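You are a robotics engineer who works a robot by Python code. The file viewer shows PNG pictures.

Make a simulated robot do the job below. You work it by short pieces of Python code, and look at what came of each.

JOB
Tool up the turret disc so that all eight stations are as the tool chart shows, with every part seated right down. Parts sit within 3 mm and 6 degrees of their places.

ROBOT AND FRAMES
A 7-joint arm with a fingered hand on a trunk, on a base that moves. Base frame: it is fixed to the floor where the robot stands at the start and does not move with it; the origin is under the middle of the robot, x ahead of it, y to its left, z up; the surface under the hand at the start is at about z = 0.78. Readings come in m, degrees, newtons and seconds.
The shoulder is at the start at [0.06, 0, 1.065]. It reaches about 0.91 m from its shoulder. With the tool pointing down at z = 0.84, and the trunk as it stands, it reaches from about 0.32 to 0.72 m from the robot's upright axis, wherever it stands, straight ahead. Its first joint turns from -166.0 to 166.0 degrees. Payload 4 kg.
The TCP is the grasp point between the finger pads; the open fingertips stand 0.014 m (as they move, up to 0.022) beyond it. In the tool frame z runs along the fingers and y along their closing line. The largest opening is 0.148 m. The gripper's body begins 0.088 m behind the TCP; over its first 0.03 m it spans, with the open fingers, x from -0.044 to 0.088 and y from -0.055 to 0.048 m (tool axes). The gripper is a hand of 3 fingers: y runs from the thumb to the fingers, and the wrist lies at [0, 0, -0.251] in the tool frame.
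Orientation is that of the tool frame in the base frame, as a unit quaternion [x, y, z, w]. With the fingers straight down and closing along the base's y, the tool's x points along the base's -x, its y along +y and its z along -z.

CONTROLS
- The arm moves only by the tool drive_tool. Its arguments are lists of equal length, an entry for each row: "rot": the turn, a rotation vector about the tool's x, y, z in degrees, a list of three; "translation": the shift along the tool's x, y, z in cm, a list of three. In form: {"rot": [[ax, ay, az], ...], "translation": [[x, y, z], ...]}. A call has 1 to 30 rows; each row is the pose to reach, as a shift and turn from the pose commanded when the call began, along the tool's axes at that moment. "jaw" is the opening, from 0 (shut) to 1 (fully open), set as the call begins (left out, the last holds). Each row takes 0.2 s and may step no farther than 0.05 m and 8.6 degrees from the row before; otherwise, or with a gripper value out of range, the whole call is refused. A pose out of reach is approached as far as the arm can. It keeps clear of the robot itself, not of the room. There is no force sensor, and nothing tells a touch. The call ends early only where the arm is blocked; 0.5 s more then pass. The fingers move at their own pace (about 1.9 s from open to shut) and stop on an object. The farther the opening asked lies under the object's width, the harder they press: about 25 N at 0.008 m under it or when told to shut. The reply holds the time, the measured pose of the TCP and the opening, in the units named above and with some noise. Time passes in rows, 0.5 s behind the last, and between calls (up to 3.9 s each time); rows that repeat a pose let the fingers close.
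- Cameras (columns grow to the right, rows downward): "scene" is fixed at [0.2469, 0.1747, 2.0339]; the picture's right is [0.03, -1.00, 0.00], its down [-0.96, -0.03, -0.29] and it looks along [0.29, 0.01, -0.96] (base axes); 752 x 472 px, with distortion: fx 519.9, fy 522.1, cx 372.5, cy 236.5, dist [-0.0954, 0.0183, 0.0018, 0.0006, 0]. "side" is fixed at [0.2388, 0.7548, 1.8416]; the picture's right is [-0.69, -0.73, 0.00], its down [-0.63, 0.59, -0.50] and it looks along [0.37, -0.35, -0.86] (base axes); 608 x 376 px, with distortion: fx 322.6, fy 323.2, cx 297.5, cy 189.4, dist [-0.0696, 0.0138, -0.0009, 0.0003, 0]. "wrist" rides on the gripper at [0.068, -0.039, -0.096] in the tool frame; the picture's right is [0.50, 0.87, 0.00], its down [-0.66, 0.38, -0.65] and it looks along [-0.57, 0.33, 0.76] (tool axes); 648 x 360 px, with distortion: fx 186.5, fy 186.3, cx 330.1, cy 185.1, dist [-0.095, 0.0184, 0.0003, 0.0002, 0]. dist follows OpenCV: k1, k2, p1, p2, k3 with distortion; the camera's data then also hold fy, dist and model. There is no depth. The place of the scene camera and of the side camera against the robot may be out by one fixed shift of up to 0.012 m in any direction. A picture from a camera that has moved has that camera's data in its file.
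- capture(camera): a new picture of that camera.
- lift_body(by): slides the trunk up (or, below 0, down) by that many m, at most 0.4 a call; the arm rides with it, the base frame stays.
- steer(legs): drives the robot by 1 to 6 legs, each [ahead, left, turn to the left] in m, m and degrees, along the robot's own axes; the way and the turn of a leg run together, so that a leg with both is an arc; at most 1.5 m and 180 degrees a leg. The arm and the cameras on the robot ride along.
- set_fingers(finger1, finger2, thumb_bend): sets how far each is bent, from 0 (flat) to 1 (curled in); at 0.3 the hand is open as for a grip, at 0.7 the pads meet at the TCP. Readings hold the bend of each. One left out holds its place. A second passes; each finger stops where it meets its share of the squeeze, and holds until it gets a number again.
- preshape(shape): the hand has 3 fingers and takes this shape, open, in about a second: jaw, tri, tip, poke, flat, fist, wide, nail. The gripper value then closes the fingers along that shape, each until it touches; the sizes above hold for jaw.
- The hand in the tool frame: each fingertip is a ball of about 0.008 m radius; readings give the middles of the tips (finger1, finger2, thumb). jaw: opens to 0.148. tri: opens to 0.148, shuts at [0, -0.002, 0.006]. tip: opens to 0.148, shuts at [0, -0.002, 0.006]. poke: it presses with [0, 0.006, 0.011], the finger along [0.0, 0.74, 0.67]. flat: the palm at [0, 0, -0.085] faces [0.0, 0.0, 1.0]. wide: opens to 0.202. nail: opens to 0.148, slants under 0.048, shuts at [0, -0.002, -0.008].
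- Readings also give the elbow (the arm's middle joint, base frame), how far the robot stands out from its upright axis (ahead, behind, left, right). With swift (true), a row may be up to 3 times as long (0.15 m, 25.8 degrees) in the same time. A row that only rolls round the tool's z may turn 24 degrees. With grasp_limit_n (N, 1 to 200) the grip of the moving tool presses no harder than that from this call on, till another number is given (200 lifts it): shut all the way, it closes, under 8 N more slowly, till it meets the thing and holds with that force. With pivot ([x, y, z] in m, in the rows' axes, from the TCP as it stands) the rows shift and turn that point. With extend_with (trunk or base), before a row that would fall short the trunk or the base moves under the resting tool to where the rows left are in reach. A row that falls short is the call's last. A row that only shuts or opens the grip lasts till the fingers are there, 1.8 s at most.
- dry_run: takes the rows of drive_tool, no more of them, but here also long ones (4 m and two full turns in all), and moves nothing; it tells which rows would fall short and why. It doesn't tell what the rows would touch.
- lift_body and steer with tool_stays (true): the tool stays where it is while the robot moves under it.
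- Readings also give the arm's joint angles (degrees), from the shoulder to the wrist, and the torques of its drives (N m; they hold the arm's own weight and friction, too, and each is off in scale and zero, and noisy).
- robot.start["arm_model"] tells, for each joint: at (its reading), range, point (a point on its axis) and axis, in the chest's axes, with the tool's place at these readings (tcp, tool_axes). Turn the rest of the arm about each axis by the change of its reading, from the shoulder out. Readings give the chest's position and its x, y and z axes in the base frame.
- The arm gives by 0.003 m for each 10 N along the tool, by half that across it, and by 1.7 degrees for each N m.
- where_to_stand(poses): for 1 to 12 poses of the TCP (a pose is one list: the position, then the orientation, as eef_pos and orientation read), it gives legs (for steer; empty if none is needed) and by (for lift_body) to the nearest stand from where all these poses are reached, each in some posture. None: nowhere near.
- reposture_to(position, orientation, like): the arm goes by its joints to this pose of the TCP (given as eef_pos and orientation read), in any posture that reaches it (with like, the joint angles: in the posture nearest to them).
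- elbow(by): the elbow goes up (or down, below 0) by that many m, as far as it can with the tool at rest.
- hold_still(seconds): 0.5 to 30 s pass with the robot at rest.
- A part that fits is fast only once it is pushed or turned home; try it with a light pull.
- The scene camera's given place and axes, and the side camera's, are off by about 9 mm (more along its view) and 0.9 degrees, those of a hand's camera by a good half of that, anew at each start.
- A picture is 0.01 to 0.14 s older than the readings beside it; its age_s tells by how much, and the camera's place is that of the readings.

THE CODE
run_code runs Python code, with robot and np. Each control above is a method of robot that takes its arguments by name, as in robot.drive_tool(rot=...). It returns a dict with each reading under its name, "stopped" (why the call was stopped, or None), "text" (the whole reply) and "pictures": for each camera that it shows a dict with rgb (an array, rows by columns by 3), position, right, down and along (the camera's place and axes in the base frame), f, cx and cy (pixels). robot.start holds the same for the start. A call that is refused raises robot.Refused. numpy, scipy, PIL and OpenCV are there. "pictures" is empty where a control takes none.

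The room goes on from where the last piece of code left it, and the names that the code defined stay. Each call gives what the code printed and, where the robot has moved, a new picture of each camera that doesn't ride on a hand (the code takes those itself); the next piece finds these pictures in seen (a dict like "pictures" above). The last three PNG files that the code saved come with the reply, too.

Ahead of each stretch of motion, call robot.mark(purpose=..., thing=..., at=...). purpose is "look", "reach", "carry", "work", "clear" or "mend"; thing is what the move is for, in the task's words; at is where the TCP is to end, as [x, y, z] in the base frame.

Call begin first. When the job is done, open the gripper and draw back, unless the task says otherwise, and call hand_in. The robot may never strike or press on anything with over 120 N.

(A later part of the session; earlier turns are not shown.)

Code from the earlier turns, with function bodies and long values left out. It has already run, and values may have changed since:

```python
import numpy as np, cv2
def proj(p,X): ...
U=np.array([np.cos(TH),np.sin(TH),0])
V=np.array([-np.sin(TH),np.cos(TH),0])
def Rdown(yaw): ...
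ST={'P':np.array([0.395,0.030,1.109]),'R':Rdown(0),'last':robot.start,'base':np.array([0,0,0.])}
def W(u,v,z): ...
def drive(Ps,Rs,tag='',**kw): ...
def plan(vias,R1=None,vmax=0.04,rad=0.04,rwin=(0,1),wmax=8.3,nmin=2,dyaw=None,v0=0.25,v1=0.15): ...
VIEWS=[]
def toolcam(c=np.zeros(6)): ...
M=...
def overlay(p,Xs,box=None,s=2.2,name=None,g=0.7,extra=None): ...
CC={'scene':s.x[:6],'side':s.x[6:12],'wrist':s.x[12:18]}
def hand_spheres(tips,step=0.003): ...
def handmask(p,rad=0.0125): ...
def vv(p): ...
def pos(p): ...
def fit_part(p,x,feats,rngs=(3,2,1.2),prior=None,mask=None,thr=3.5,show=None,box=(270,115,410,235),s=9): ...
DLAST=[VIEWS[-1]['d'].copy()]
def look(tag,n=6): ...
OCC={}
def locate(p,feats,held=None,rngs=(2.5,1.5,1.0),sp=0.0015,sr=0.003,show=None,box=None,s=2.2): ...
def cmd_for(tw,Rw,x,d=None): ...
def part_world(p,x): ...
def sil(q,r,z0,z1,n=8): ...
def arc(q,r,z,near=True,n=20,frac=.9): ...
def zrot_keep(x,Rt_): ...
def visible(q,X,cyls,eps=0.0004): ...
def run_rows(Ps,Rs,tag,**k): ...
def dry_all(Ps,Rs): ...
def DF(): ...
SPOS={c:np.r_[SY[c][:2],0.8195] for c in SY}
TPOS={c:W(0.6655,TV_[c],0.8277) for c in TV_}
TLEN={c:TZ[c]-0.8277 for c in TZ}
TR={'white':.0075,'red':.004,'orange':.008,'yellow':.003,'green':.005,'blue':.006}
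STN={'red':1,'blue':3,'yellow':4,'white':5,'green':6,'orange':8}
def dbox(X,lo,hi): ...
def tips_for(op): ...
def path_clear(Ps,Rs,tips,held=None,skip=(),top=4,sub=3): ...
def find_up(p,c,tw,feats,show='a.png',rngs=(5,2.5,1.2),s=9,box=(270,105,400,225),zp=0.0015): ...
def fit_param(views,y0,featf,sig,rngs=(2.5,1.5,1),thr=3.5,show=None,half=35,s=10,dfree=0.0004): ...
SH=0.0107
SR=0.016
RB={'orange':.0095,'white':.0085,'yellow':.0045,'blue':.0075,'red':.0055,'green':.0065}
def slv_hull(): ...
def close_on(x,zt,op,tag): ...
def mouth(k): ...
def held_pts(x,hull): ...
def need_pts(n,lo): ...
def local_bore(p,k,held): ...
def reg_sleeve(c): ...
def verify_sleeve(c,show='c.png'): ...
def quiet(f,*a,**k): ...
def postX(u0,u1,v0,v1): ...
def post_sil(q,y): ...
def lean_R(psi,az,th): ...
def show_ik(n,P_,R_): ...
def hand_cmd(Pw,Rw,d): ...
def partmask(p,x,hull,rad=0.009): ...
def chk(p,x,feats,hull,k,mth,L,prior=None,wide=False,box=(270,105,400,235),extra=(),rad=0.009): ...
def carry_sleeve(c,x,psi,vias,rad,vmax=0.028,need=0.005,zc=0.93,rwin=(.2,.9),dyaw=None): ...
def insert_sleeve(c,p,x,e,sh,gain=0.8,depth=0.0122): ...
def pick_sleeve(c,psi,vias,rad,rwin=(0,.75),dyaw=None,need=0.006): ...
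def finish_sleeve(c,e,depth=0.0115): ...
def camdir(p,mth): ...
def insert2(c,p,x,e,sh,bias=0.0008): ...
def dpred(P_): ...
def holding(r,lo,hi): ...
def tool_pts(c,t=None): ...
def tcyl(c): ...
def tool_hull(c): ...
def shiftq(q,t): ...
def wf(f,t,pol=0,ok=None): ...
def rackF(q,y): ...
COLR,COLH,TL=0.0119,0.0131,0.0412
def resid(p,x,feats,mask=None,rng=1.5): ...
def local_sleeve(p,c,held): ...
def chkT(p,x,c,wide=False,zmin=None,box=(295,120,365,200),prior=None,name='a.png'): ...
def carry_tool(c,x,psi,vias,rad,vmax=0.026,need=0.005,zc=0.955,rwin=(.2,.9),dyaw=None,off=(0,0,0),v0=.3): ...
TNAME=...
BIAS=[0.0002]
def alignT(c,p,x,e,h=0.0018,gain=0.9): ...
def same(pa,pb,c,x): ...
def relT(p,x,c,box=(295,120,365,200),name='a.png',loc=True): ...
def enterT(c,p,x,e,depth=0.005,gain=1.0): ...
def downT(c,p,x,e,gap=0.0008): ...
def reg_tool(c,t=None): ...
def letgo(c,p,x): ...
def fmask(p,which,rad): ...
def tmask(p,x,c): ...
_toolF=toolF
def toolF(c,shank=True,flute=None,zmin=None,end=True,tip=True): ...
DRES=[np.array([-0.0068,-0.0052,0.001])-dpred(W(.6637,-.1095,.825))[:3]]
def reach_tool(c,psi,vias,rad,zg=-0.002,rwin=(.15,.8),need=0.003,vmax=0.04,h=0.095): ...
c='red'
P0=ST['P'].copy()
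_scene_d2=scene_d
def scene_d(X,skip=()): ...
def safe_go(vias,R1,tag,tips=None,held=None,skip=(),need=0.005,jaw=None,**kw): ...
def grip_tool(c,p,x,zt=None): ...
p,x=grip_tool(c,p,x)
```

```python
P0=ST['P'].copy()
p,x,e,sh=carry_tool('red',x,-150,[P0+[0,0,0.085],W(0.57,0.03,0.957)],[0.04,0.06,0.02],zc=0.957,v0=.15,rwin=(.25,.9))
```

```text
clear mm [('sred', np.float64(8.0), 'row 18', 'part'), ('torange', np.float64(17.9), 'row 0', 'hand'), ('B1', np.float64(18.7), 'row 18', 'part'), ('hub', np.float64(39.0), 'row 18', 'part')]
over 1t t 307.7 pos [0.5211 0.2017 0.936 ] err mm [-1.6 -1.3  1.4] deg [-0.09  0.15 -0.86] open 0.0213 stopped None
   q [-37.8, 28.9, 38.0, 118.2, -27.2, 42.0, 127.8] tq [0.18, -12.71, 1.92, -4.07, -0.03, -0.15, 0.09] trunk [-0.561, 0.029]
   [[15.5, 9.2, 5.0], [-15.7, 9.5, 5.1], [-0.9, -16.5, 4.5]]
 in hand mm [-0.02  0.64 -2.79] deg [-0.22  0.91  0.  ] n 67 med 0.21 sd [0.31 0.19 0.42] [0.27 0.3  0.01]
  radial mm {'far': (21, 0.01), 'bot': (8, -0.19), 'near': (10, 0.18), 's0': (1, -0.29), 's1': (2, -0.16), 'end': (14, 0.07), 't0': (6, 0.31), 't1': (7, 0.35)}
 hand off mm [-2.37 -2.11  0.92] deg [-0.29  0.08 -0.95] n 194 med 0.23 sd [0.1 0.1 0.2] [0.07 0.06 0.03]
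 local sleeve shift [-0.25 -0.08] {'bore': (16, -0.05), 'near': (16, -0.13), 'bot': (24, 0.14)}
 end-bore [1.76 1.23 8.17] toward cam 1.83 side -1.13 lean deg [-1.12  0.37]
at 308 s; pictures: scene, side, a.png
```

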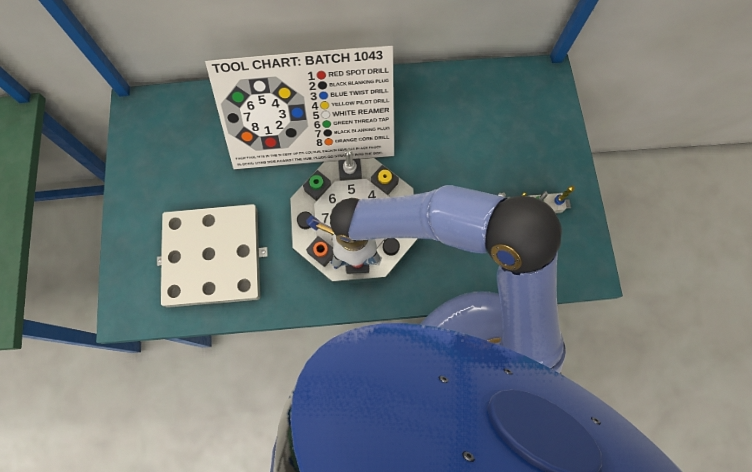

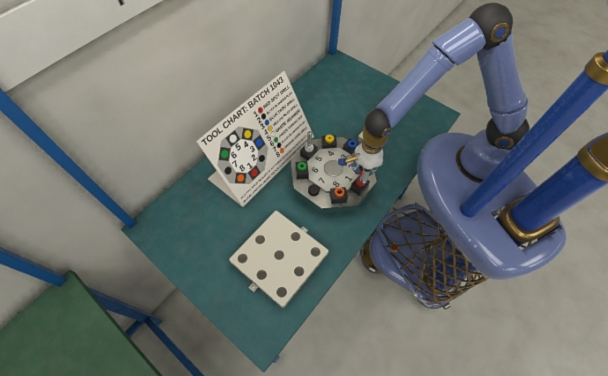

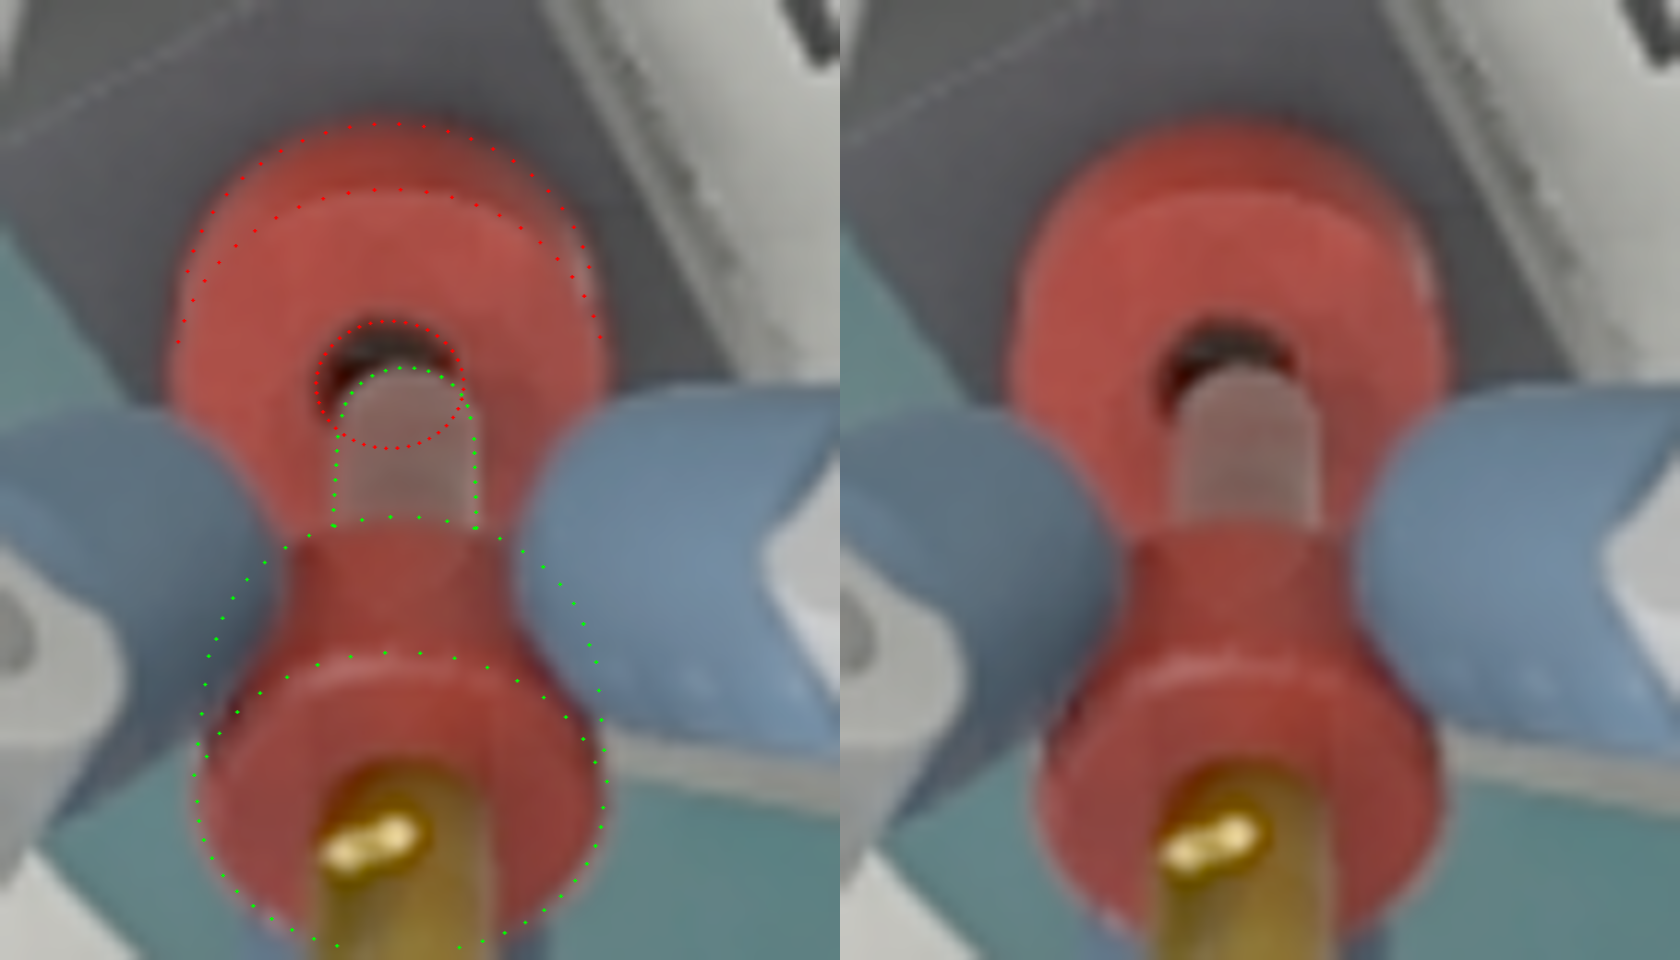

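```python
SHR={c_:RB[c_]-0.0005 for c_ in RB}
def alignT(c,p,x,e,h=0.0018,gain=0.9,leanmax=1.0):
    k=STN[c]; off=e+BIAS[0]*camdir(p,SPOS[c]); off[2]=0; tw,Rw=part_world(p,x); lean=np.degrees(np.arccos(Rw.apply([0,0,1.])[2]))
    if lean>leanmax:
        Pa,Ra=cmd_for(tw+Rw.apply([0,0,-TL])-off*gain-[0,0,e[2]-h]+[0,0,TL],zrot_keep(x,pos(p)[1]),x)
    else: Pa,Ra=ST['P']-off*gain-[0,0,e[2]-h],ST['R']
    r=drive([Pa+[0,0,max(0,e[2]-h)*.4],Pa],[Ra]*2,'align %dt'%k)
    p2=look('align %dt'%k,14); s_=same(p,p2,c,x); e,sh=relT(p2,x,c); return p2,e,s_
p,e,s_=alignT(c,p,x,e)
```

```text
align 1t t 308.6 pos [0.5192 0.1997 0.9293] err mm [-2.6 -1.8  1. ] deg [ 0.05  0.05 -0.87] open 0.0213 stopped None
   q [-37.2, 29.7, 38.1, 118.7, -26.9, 40.8, 127.0] tq [0.09, -11.68, 1.57, -3.64, -0.06, 0.11, 0.09] trunk [-0.561, 0.029]
 in-hand shift (corr,du,dv) collar [-0.98, 0.1, 0.3] tip [-0.92, -0.1, 0.5]
 hand off mm [-3.14 -1.94  1.18] deg [-0.15 -0.03 -0.93] n 177 med 0.20 sd [0.09 0.1  0.21] [0.07 0.06 0.02]
 local sleeve shift [-0.33 -0.15] {'near': (17, -0.21), 'bot': (24, 0.07)}
 end-bore [-0.51  0.29  2.06] toward cam 0.06 side 0.59 lean deg [-0.11 -0.14]
at 309 s; pictures: scene, side, a.png
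```

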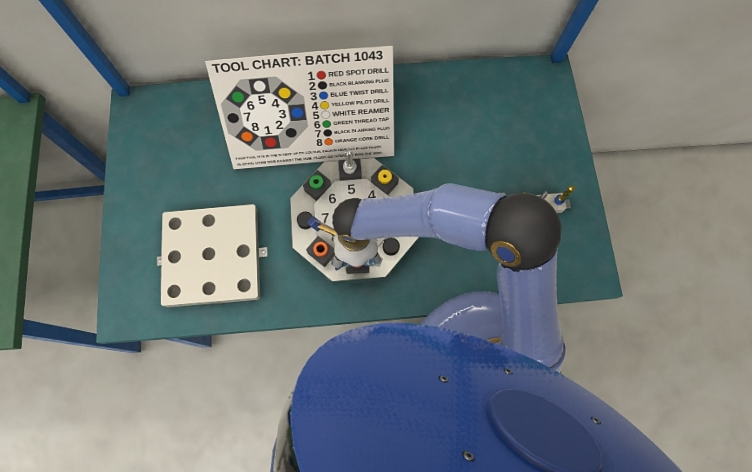

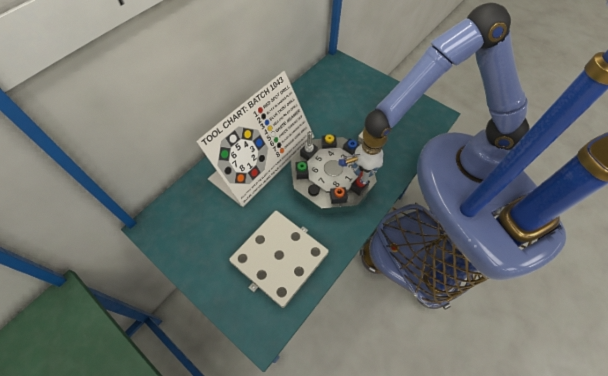

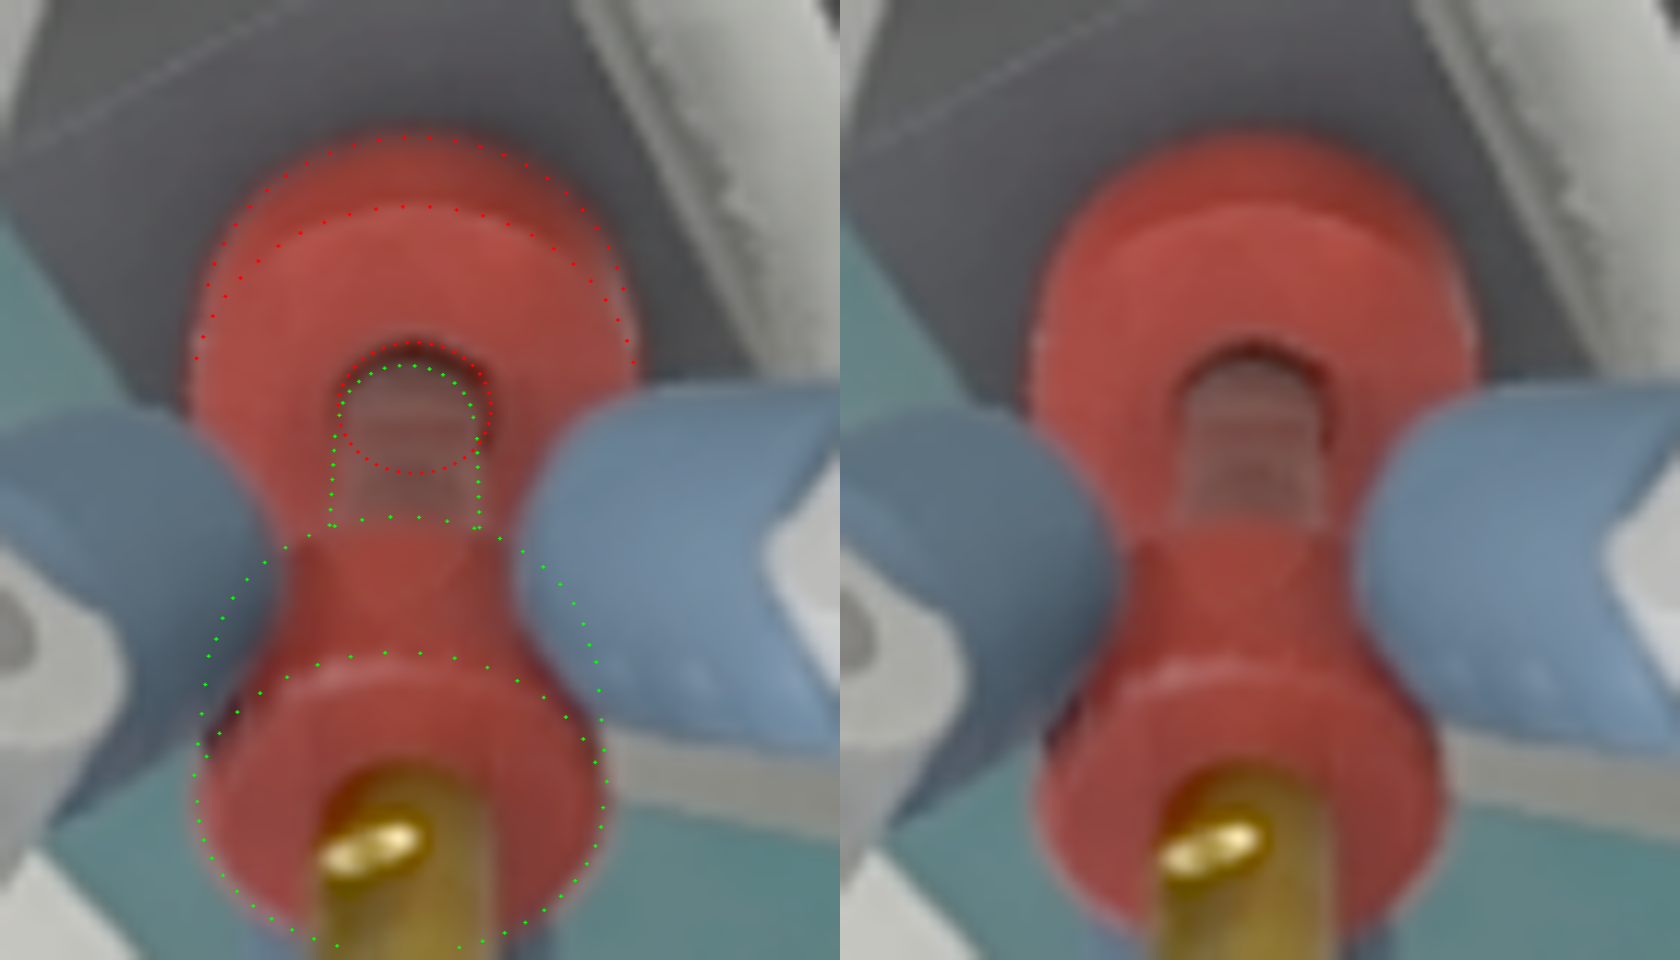

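```python
BIAS[0]=0.0001
p,e,s_=enterT(c,p,x,e,gain=0.75)
```

```text
enter 1t t 309.8 pos [0.5216 0.199  0.922 ] err mm [-0.6 -2.2  0.8] deg [ 0.01  0.16 -0.87] open 0.0213 stopped None
   q [-37.7, 30.5, 37.3, 118.7, -27.5, 40.0, 127.4] tq [0.26, -12.26, 1.61, -4.15, -0.17, -0.08, 0.06] trunk [-0.561, 0.029]
 in-hand shift (corr,du,dv) collar [-0.96, 0.1, -0.2] tip [-0.93, 0.4, -0.2]
 hand off mm [-2.65 -2.04  1.53] deg [-0.09 -0.01 -0.96] n 170 med 0.25 sd [0.08 0.1  0.19] [0.09 0.06 0.02]
 local sleeve shift [-0.74 -0.94] {'near': (14, -0.13), 'bot': (24, 0.07)}
 end-bore [ 0.73  0.74 -4.66] toward cam 0.97 side -0.35 lean deg [-0.09 -0.2 ]
at 310 s; pictures: scene, side, a.png
```

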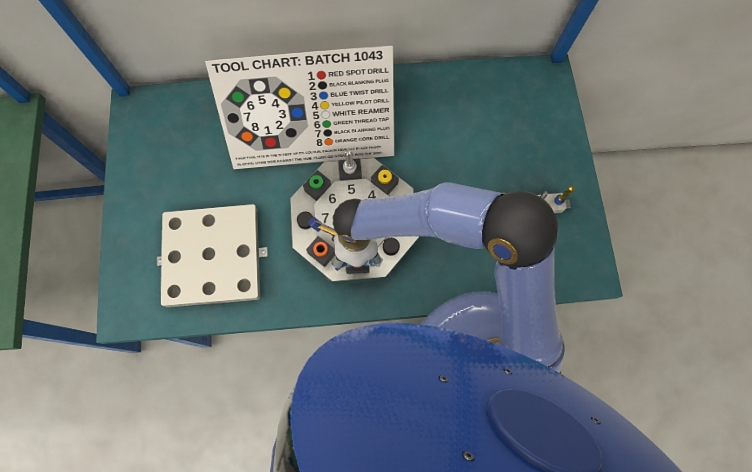

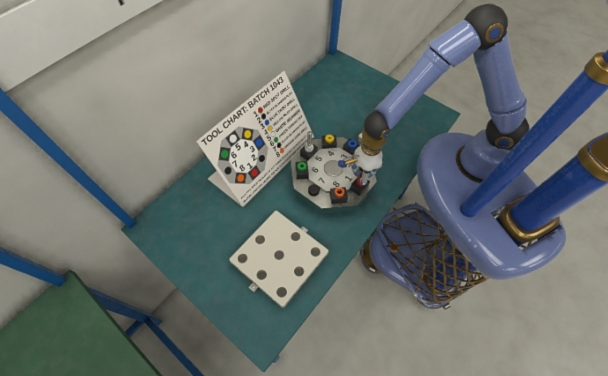

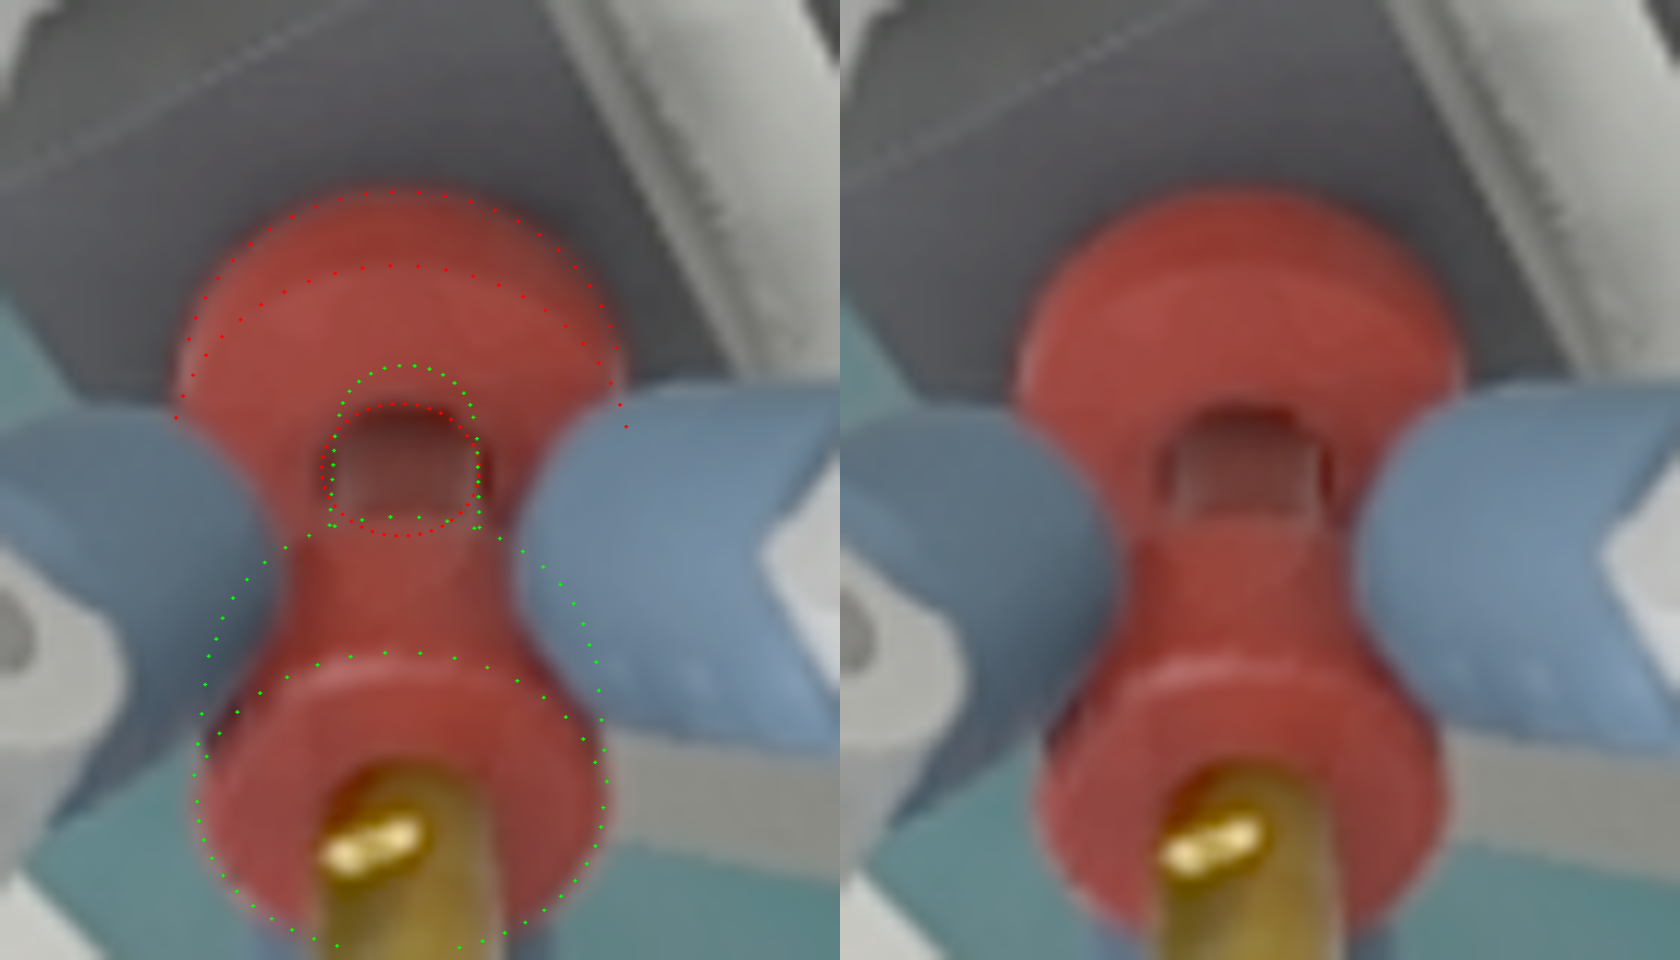

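```python
def seatT(c,p,x,e):
    p,s_=downT(c,p,x,e*[.5,.5,1])
    if abs(s_[0][2])>1.8: 
        overlay(vv(p),[],name='a.png',box=(280,120,380,220),s=10); print('tool shifted in hand'); return p,x,False
    p,x=letgo(c,p,x); return p,x,True
p,x,ok=seatT(c,p,x,e)
```

```text
down 19.9 short of seat 3.6
down 1t t 311.2 pos [0.5212 0.1995 0.9042] err mm [-0.7 -1.5  2.9] deg [ 0.08 -0.06 -0.87] open 0.0225 stopped None
   q [-39.6, 32.6, 35.0, 119.2, -29.6, 37.4, 129.1] tq [-0.07, -11.7, 1.2, -2.32, -0.06, 0.02, 0.09] trunk [-0.561, 0.029]
 in-hand shift (corr,du,dv) collar [-0.96, -0.1, 0.5] tip [-0.89, -0.2, 0.5]
open 1t t 312.5 pos [0.5207 0.1986 0.9014] err mm [-1.2 -2.4  0.1] deg [ 0.05  0.05 -0.87] open 0.0438 stopped None
   q [-39.6, 32.7, 34.9, 119.3, -29.7, 37.2, 129.1] tq [0.45, -12.71, 1.92, -3.79, -0.07, -0.1, 0.05] trunk [-0.561, 0.029]
 hand off mm [-2.44 -2.77  1.55] deg [-0.05 -0.06 -0.98] n 158 med 0.23 sd [0.06 0.08 0.15] [0.07 0.05 0.03]
 in hand mm [ 1.28 -0.7  -1.91] deg [ 0.45  1.66 -0.  ] n 50 med 0.13 sd [0.34 0.2  0.46] [0.64 0.62 0.01]
 tool red top - seat [0.13 0.56 2.72] lean [-0.33 -1.22]
at 313 s; pictures: scene, side, a.png, b.png
```

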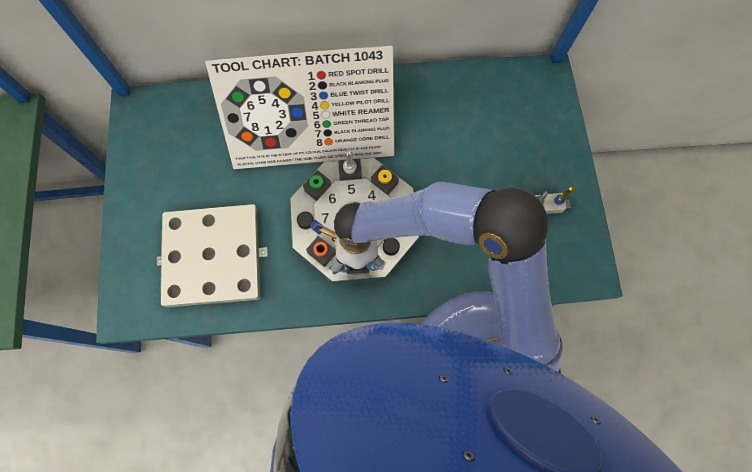

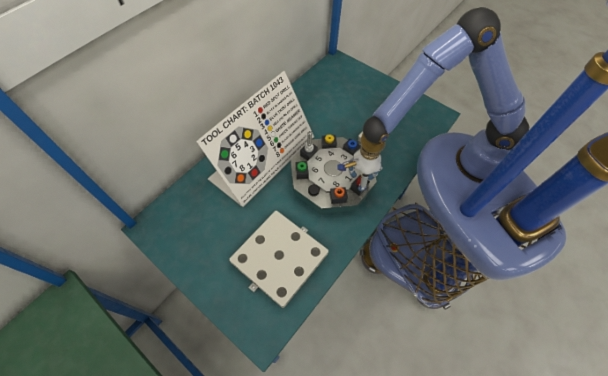

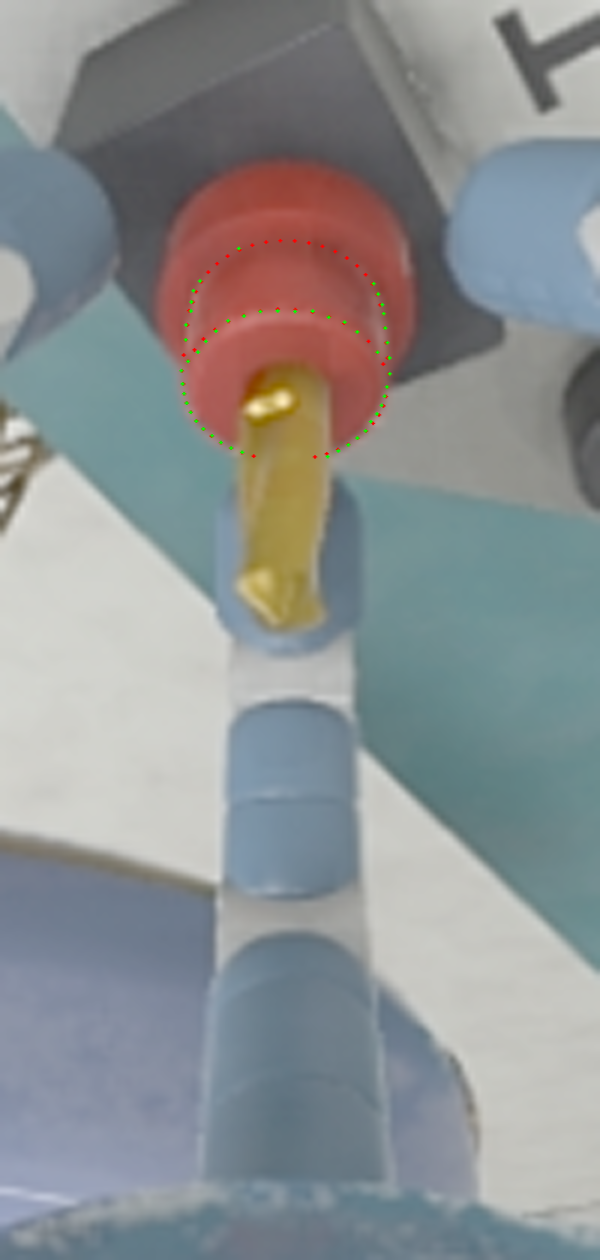

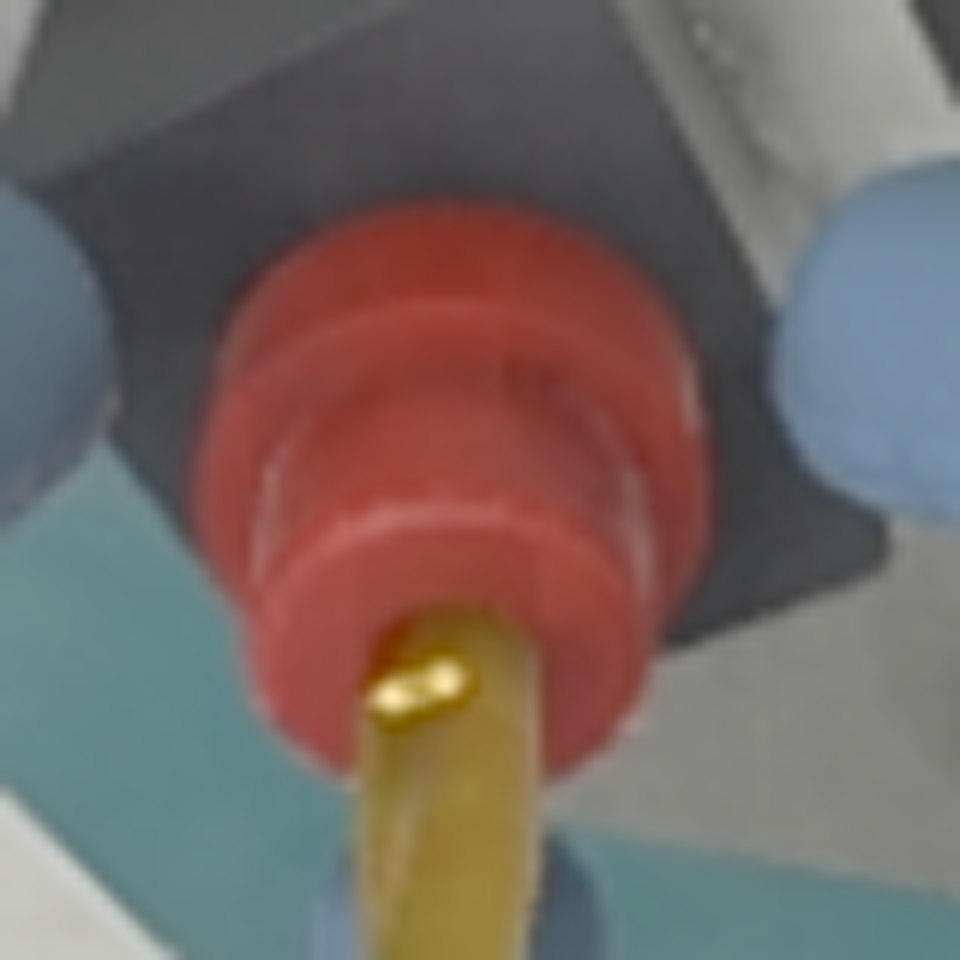

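```python
def stackfit(p,c,show=None,half=30,tie=None,thr=2.5):
    s0=SPOS[c]; 
    def FF(q,y):
        s=s0+y[:3]; t=s+[0,0,COLH]+y[3:6]; F={}; qs=shiftq(q,s); qt=shiftq(q,t)
        cy=[(COLR,y[5],y[5]+COLH),(TR[c],COLH,COLH+TLEN[c]),(SR,-SH,0)]
        def add(k,f,o): X=f[0]+o; F[k]=(X,f[1],0,visible(qs,X-s,cy,eps=0.0009)&visible(qs,X-s,[(TR[c]+.001,COLH+.002,COLH+TLEN[c])]))
        add('sn',arc(qs,SR,0,True,24,.95),s); add('sb',arc(qs,SR,-SH,True,24,.95),s); add('sf',arc(qs,SR,0,False,40,.98),s)
        for i,s_ in enumerate(sil(qs,SR,-SH,0,5)): add('ss%d'%i,s_,s)
        add('tn',arc(qt,COLR-.0003,0,True,16,.85),t); add('tf',arc(qt,COLR-.0003,0,False,30,.97),t); add('tb',arc(qt,COLR-.0003,-COLH+.0003,True,20,.95),t)
        for i,s_ in enumerate(sil(qt,COLR-.0003,-COLH,0,5)): add('ts%d'%i,s_,t)
        return F
    global handmask
    hm_=handmask; handmask=lambda p_,rad=0.0125: fmask(p_,(30,270),0.0092)
    try: y=fit_param([p],np.zeros(6),FF,[.002,.002,.003]+[tie or .002]*2+[.004],rngs=(3,2,1.2,1),thr=thr,show=show,half=half,s=14)
    finally: handmask=hm_
    return y
pw=[v for v in VIEWS if v['tag']=='open 5t'][0]
for tie in(.002,.0003):
    stackfit(pw,'white',show='a.png',tie=tie); stackfit(p,'red',show='b.png',tie=tie)
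```

```text
y [-0.67 -0.44  0.49  1.43  0.98  2.48] 
 sd [0.21 0.15 0.43 0.39 0.28 0.71] med 0.10
  {(0, 'sn'): (20, -0.01), (0, 'sb'): (24, 0.0), (0, 'sf'): (17, 0.02), (0, 'ss0'): (5, -0.06), (0, 'ss1'): (5, -0.04), (0, 'tn'): (14, 0.05), (0, 'tf'): (11, -0.1), (0, 'tb'): (16, 0.08), (0, 'ts0'): (4, 0.03), (0, 'ts1'): (4, -0.35)}
 y [-0.41 -0.48  1.09  0.53  1.17  1.65] 
 sd [0.12 0.23 0.42 0.23 0.45 0.63] med 0.14
  {(0, 'sn'): (20, -0.19), (0, 'sb'): (24, 0.1), (0, 'sf'): (16, -0.0), (0, 'ss0'): (5, -0.18), (0, 'ss1'): (5, -0.06), (0, 'tn'): (14, 0.33), (0, 'tf'): (22, 0.05), (0, 'tb'): (9, -0.29), (0, 'ts0'): (4, 0.36), (0, 'ts1'): (4, -0.52)}
 y [-0.56 -0.37  0.7   0.22  0.05 -0.05] 
 sd [0.2  0.15 0.41 0.23 0.18 0.45] med 0.12
  {(0, 'sn'): (20, -0.01), (0, 'sb'): (24, 0.03), (0, 'sf'): (17, 0.07), (0, 'ss0'): (5, -0.09), (0, 'ss1'): (5, -0.02), (0, 'tn'): (12, -0.03), (0, 'tf'): (9, -0.39), (0, 'tb'): (17, -0.0), (0, 'ts0'): (4, 0.34), (0, 'ts1'): (4, -0.29)}
 y [-0.37 -0.38  1.26  0.02  0.14  0.43] 
 sd [0.11 0.21 0.38 0.14 0.24 0.38] med 0.14
  {(0, 'sn'): (20, -0.18), (0, 'sb'): (24, 0.12), (0, 'sf'): (17, 0.02), (0, 'ss0'): (5, -0.21), (0, 'ss1'): (5, -0.04), (0, 'tn'): (14, 0.1), (0, 'tf'): (22, -0.02), (0, 'tb'): (10, -0.51), (0, 'ts0'): (4, 0.46), (0, 'ts1'): (3, -0.67)}
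at 313 s; pictures: a.png, b.png
```

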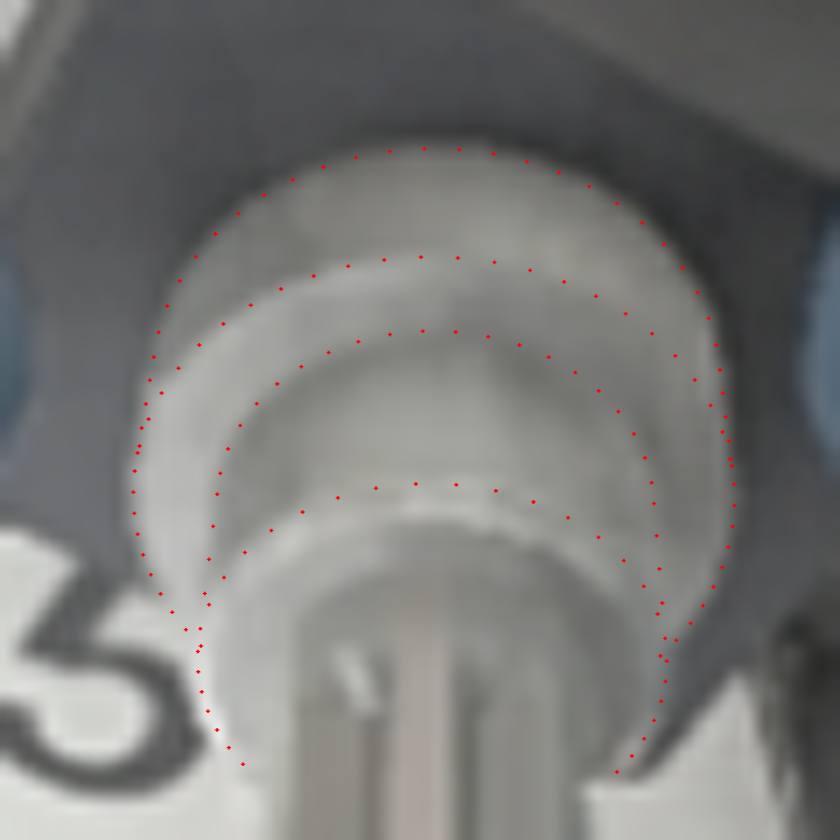

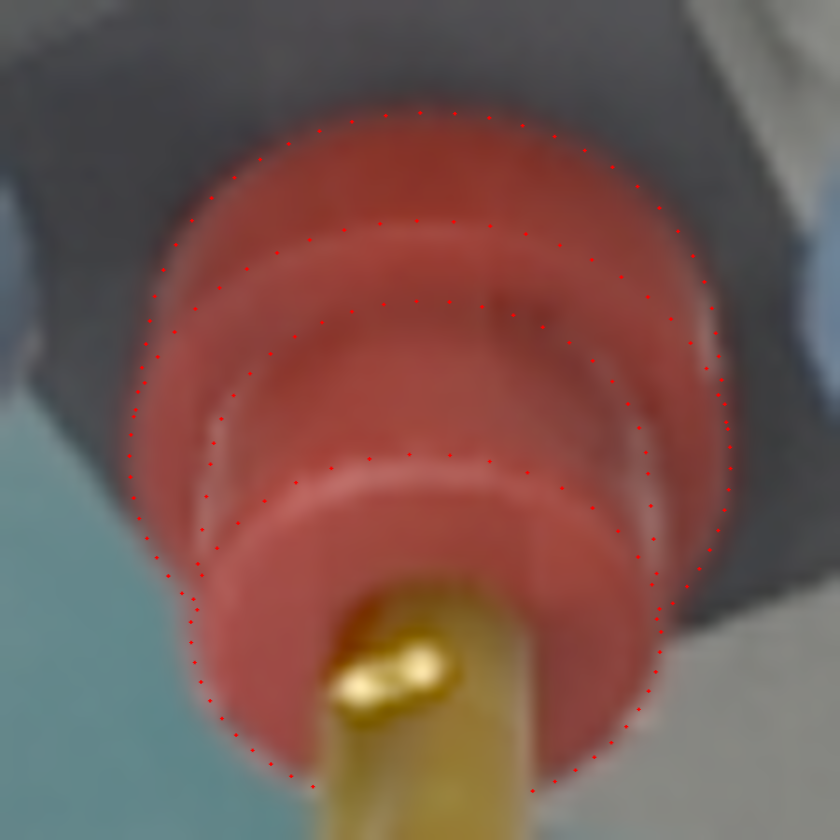

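```python
def letgo(c,p,x):
    k=STN[c]; robot.mark(purpose='clear',thing='%s in station %d'%(TNAME[c],k),at=(ST['P']+[0,0,TLEN[c]+0.022]).tolist())
    r=drive([ST['P']],[ST['R']],'open %dt'%k,jaw=0.046/0.148); reg_tool(c)
    p2=look('open %dt'%k,12); locate(p2,DF(),sp=0.002,sr=0.004); p2['occ']=dict(OCC)
    y=stackfit(p2,c,show='b.png',tie=.0003); return p2,y
c='orange'; P0=ST['P'].copy(); TR['orange']=0.009
p,x=reach_tool(c,-170,[P0+[0,0,0.072]],[0.025],h=0.115,need=0.0025)
locate(p,DF(),sp=0.002,sr=0.003) if False else None
overlay(vv(p),[],name='a.png',s=2.5)
```

```text
clear mm [('rack', np.float64(2.9), 'row 16', 'hand'), ('tred', np.float64(9.5), 'row 0', 'hand'), ('sred', np.float64(10.1), 'row 0', 'hand'), ('torange', np.float64(11.0), 'row 16', 'hand')]
to orange tool t 316.3 pos [ 0.6874 -0.1356  0.8257] err mm [-6.9 -4.9  2. ] deg [-0.32  0.21 -1.04] open 0.0444 stopped None
   q [0.9, 42.9, 18.6, 113.9, -27.9, 27.8, 92.6] tq [-0.09, -14.75, 1.14, -2.81, -0.14, -0.14, 0.08] trunk [-0.561, 0.029]
 in hand mm [ 0.69 -0.16 -1.59] deg [-0.03 -0.08 -0.  ] n 49 med 0.25 sd [0.35 0.22 0.57] [0.22 0.22 0.01]
  radial mm {'far': (12, 0.15), 'bot': (16, -0.14), 'near': (12, 0.37), 's0': (5, -0.32), 's1': (5, -0.38)}
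at 316 s; pictures: scene, side, b.png, a.png
```

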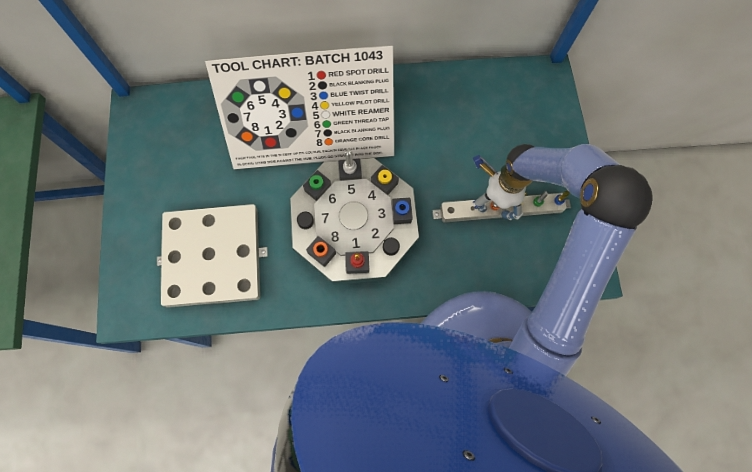

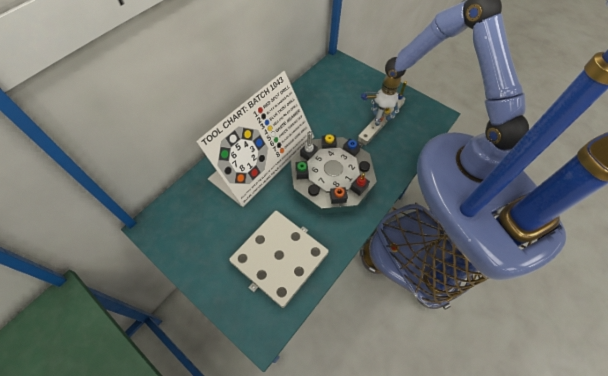

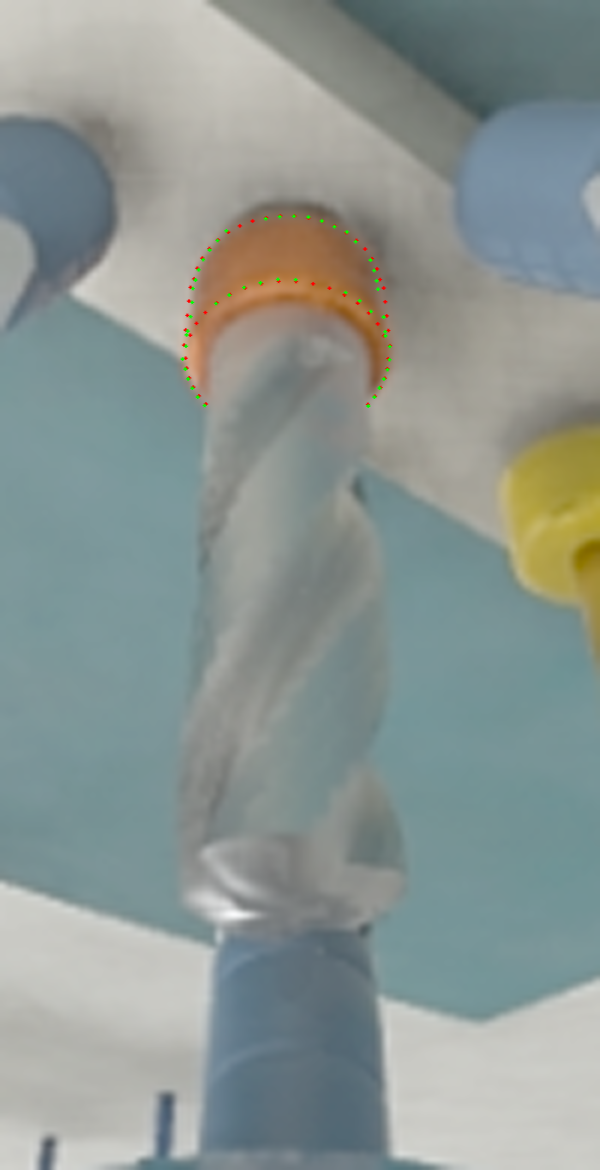

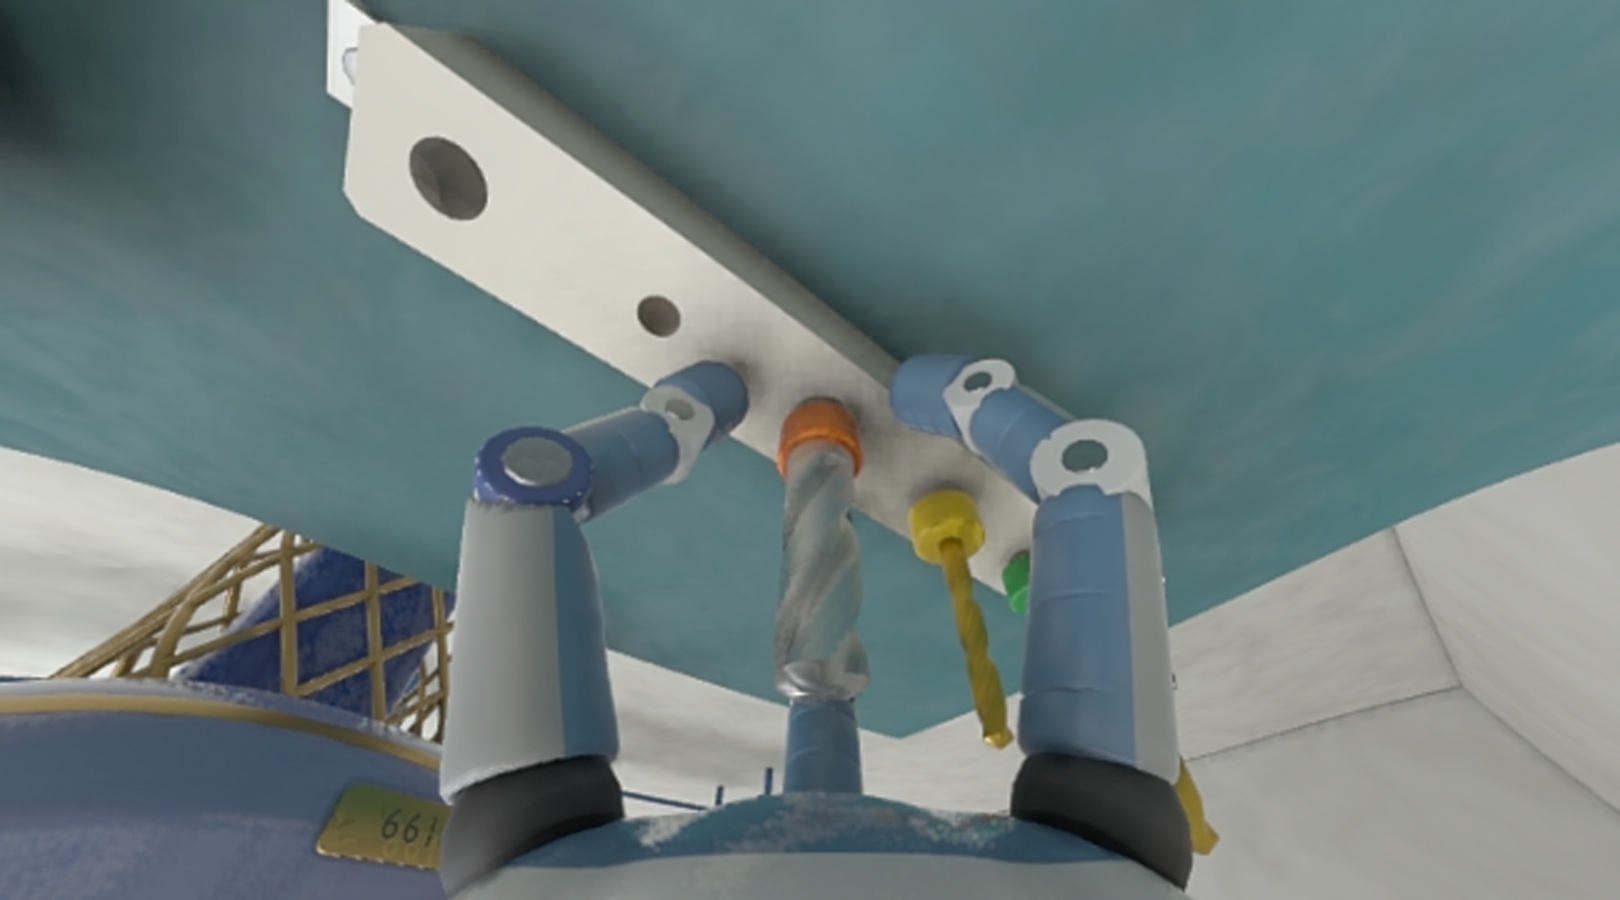

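```python
p,x=grip_tool(c,p,x,zt=-0.0024)
assert np.abs(x[:2]).max()<0.002 and -0.005<x[2]<0.0005
phd=p; P0=ST['P'].copy()
p,x,e,sh=carry_tool('orange',x,-150,[P0+[0,0,0.09],W(0.635,-0.04,0.96)],[0.04,0.06,0.02],zc=0.962,v0=.15,rwin=(.25,.9),vmax=0.026); same(phd,p,c,x)
```

```text
grip orange tool t 317.9 pos [ 0.6887 -0.1335  0.8244] err mm [-5.6 -2.8  1.5] deg [-0.32  0.21 -1.04] open 0.0228 stopped None
   q [0.8, 43.1, 18.4, 113.9, -28.0, 27.4, 92.8] tq [0.52, -15.76, 1.35, -3.34, -0.07, -0.11, 0.06] trunk [-0.561, 0.029]
   [[14.8, 8.9, 5.4], [-14.9, 9.2, 3.6], [0.1, -16.5, 4.6]]
 in hand mm [ 0.34  0.15 -2.88] deg [-0.4  -0.21  0.  ] n 28 med 0.13 sd [0.38 0.24 0.59] [0.96 0.84 0.01]
  clear mm [('sorange', np.float64(8.0), 'row 23', 'part'), ('B8', np.float64(18.7), 'row 23', 'part'), ('tyellow', np.float64(20.0), 'row 0', 'hand'), ('tred', np.float64(31.2), 'row 19', 'hand')]
over 8t t 323.2 pos [0.5416 0.2866 0.9347] err mm [-2.4 -1.  -0.5] deg [-0.23  0.18 -1.22] open 0.0177 stopped None
   q [-47.4, 38.9, 35.3, 100.3, -27.8, 49.6, 129.8] tq [0.16, -15.03, 2.37, -4.47, -0.16, -0.17, 0.08] trunk [-0.561, 0.029]
Traceback (most recent call last):
  File "code173", line 4, in <module>
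    p,x,e,sh=carry_tool('orange',x,-150,[P0+[0,0,0.09],W(0.635,-0.04,0.96)],[0.04,0.06,0.02],zc=0.962,v0=.15,rwin=(.25,.9),vmax=0.026); same(phd,p,c,x)
             ~~~~~~~~~~^^^^^^^^^^^^^^^^^^^^^^^^^^^^^^^^^^^^^^^^^^^^^^^^^^^^^^^^^^^^^^^^^^^^^^^^^^^^^^^^^^^^^^^^^^^^^^^^^^^^^^^^^^^^^^^
  File "code158", line 36, in carry_tool
    holding(r,0.020,0.029); print('  ',np.round(np.array(r['fingertips'])*1000,1).tolist())
    ~~~~~~~^^^^^^^^^^^^^^^
  File "code143", line 3, in holding
    if not (lo-0.002<r['opening']<hi): raise RuntimeError('hold lost: opening %.4f'%r['opening'])
                                       ^^^^^^^^^^^^^^^^^^^^^^^^^^^^^^^^^^^^^^^^^^^^^^^^^^^^^^^^^^
RuntimeError: hold lost: opening 0.0177
at 323 s; pictures: scene, side, b.png
```

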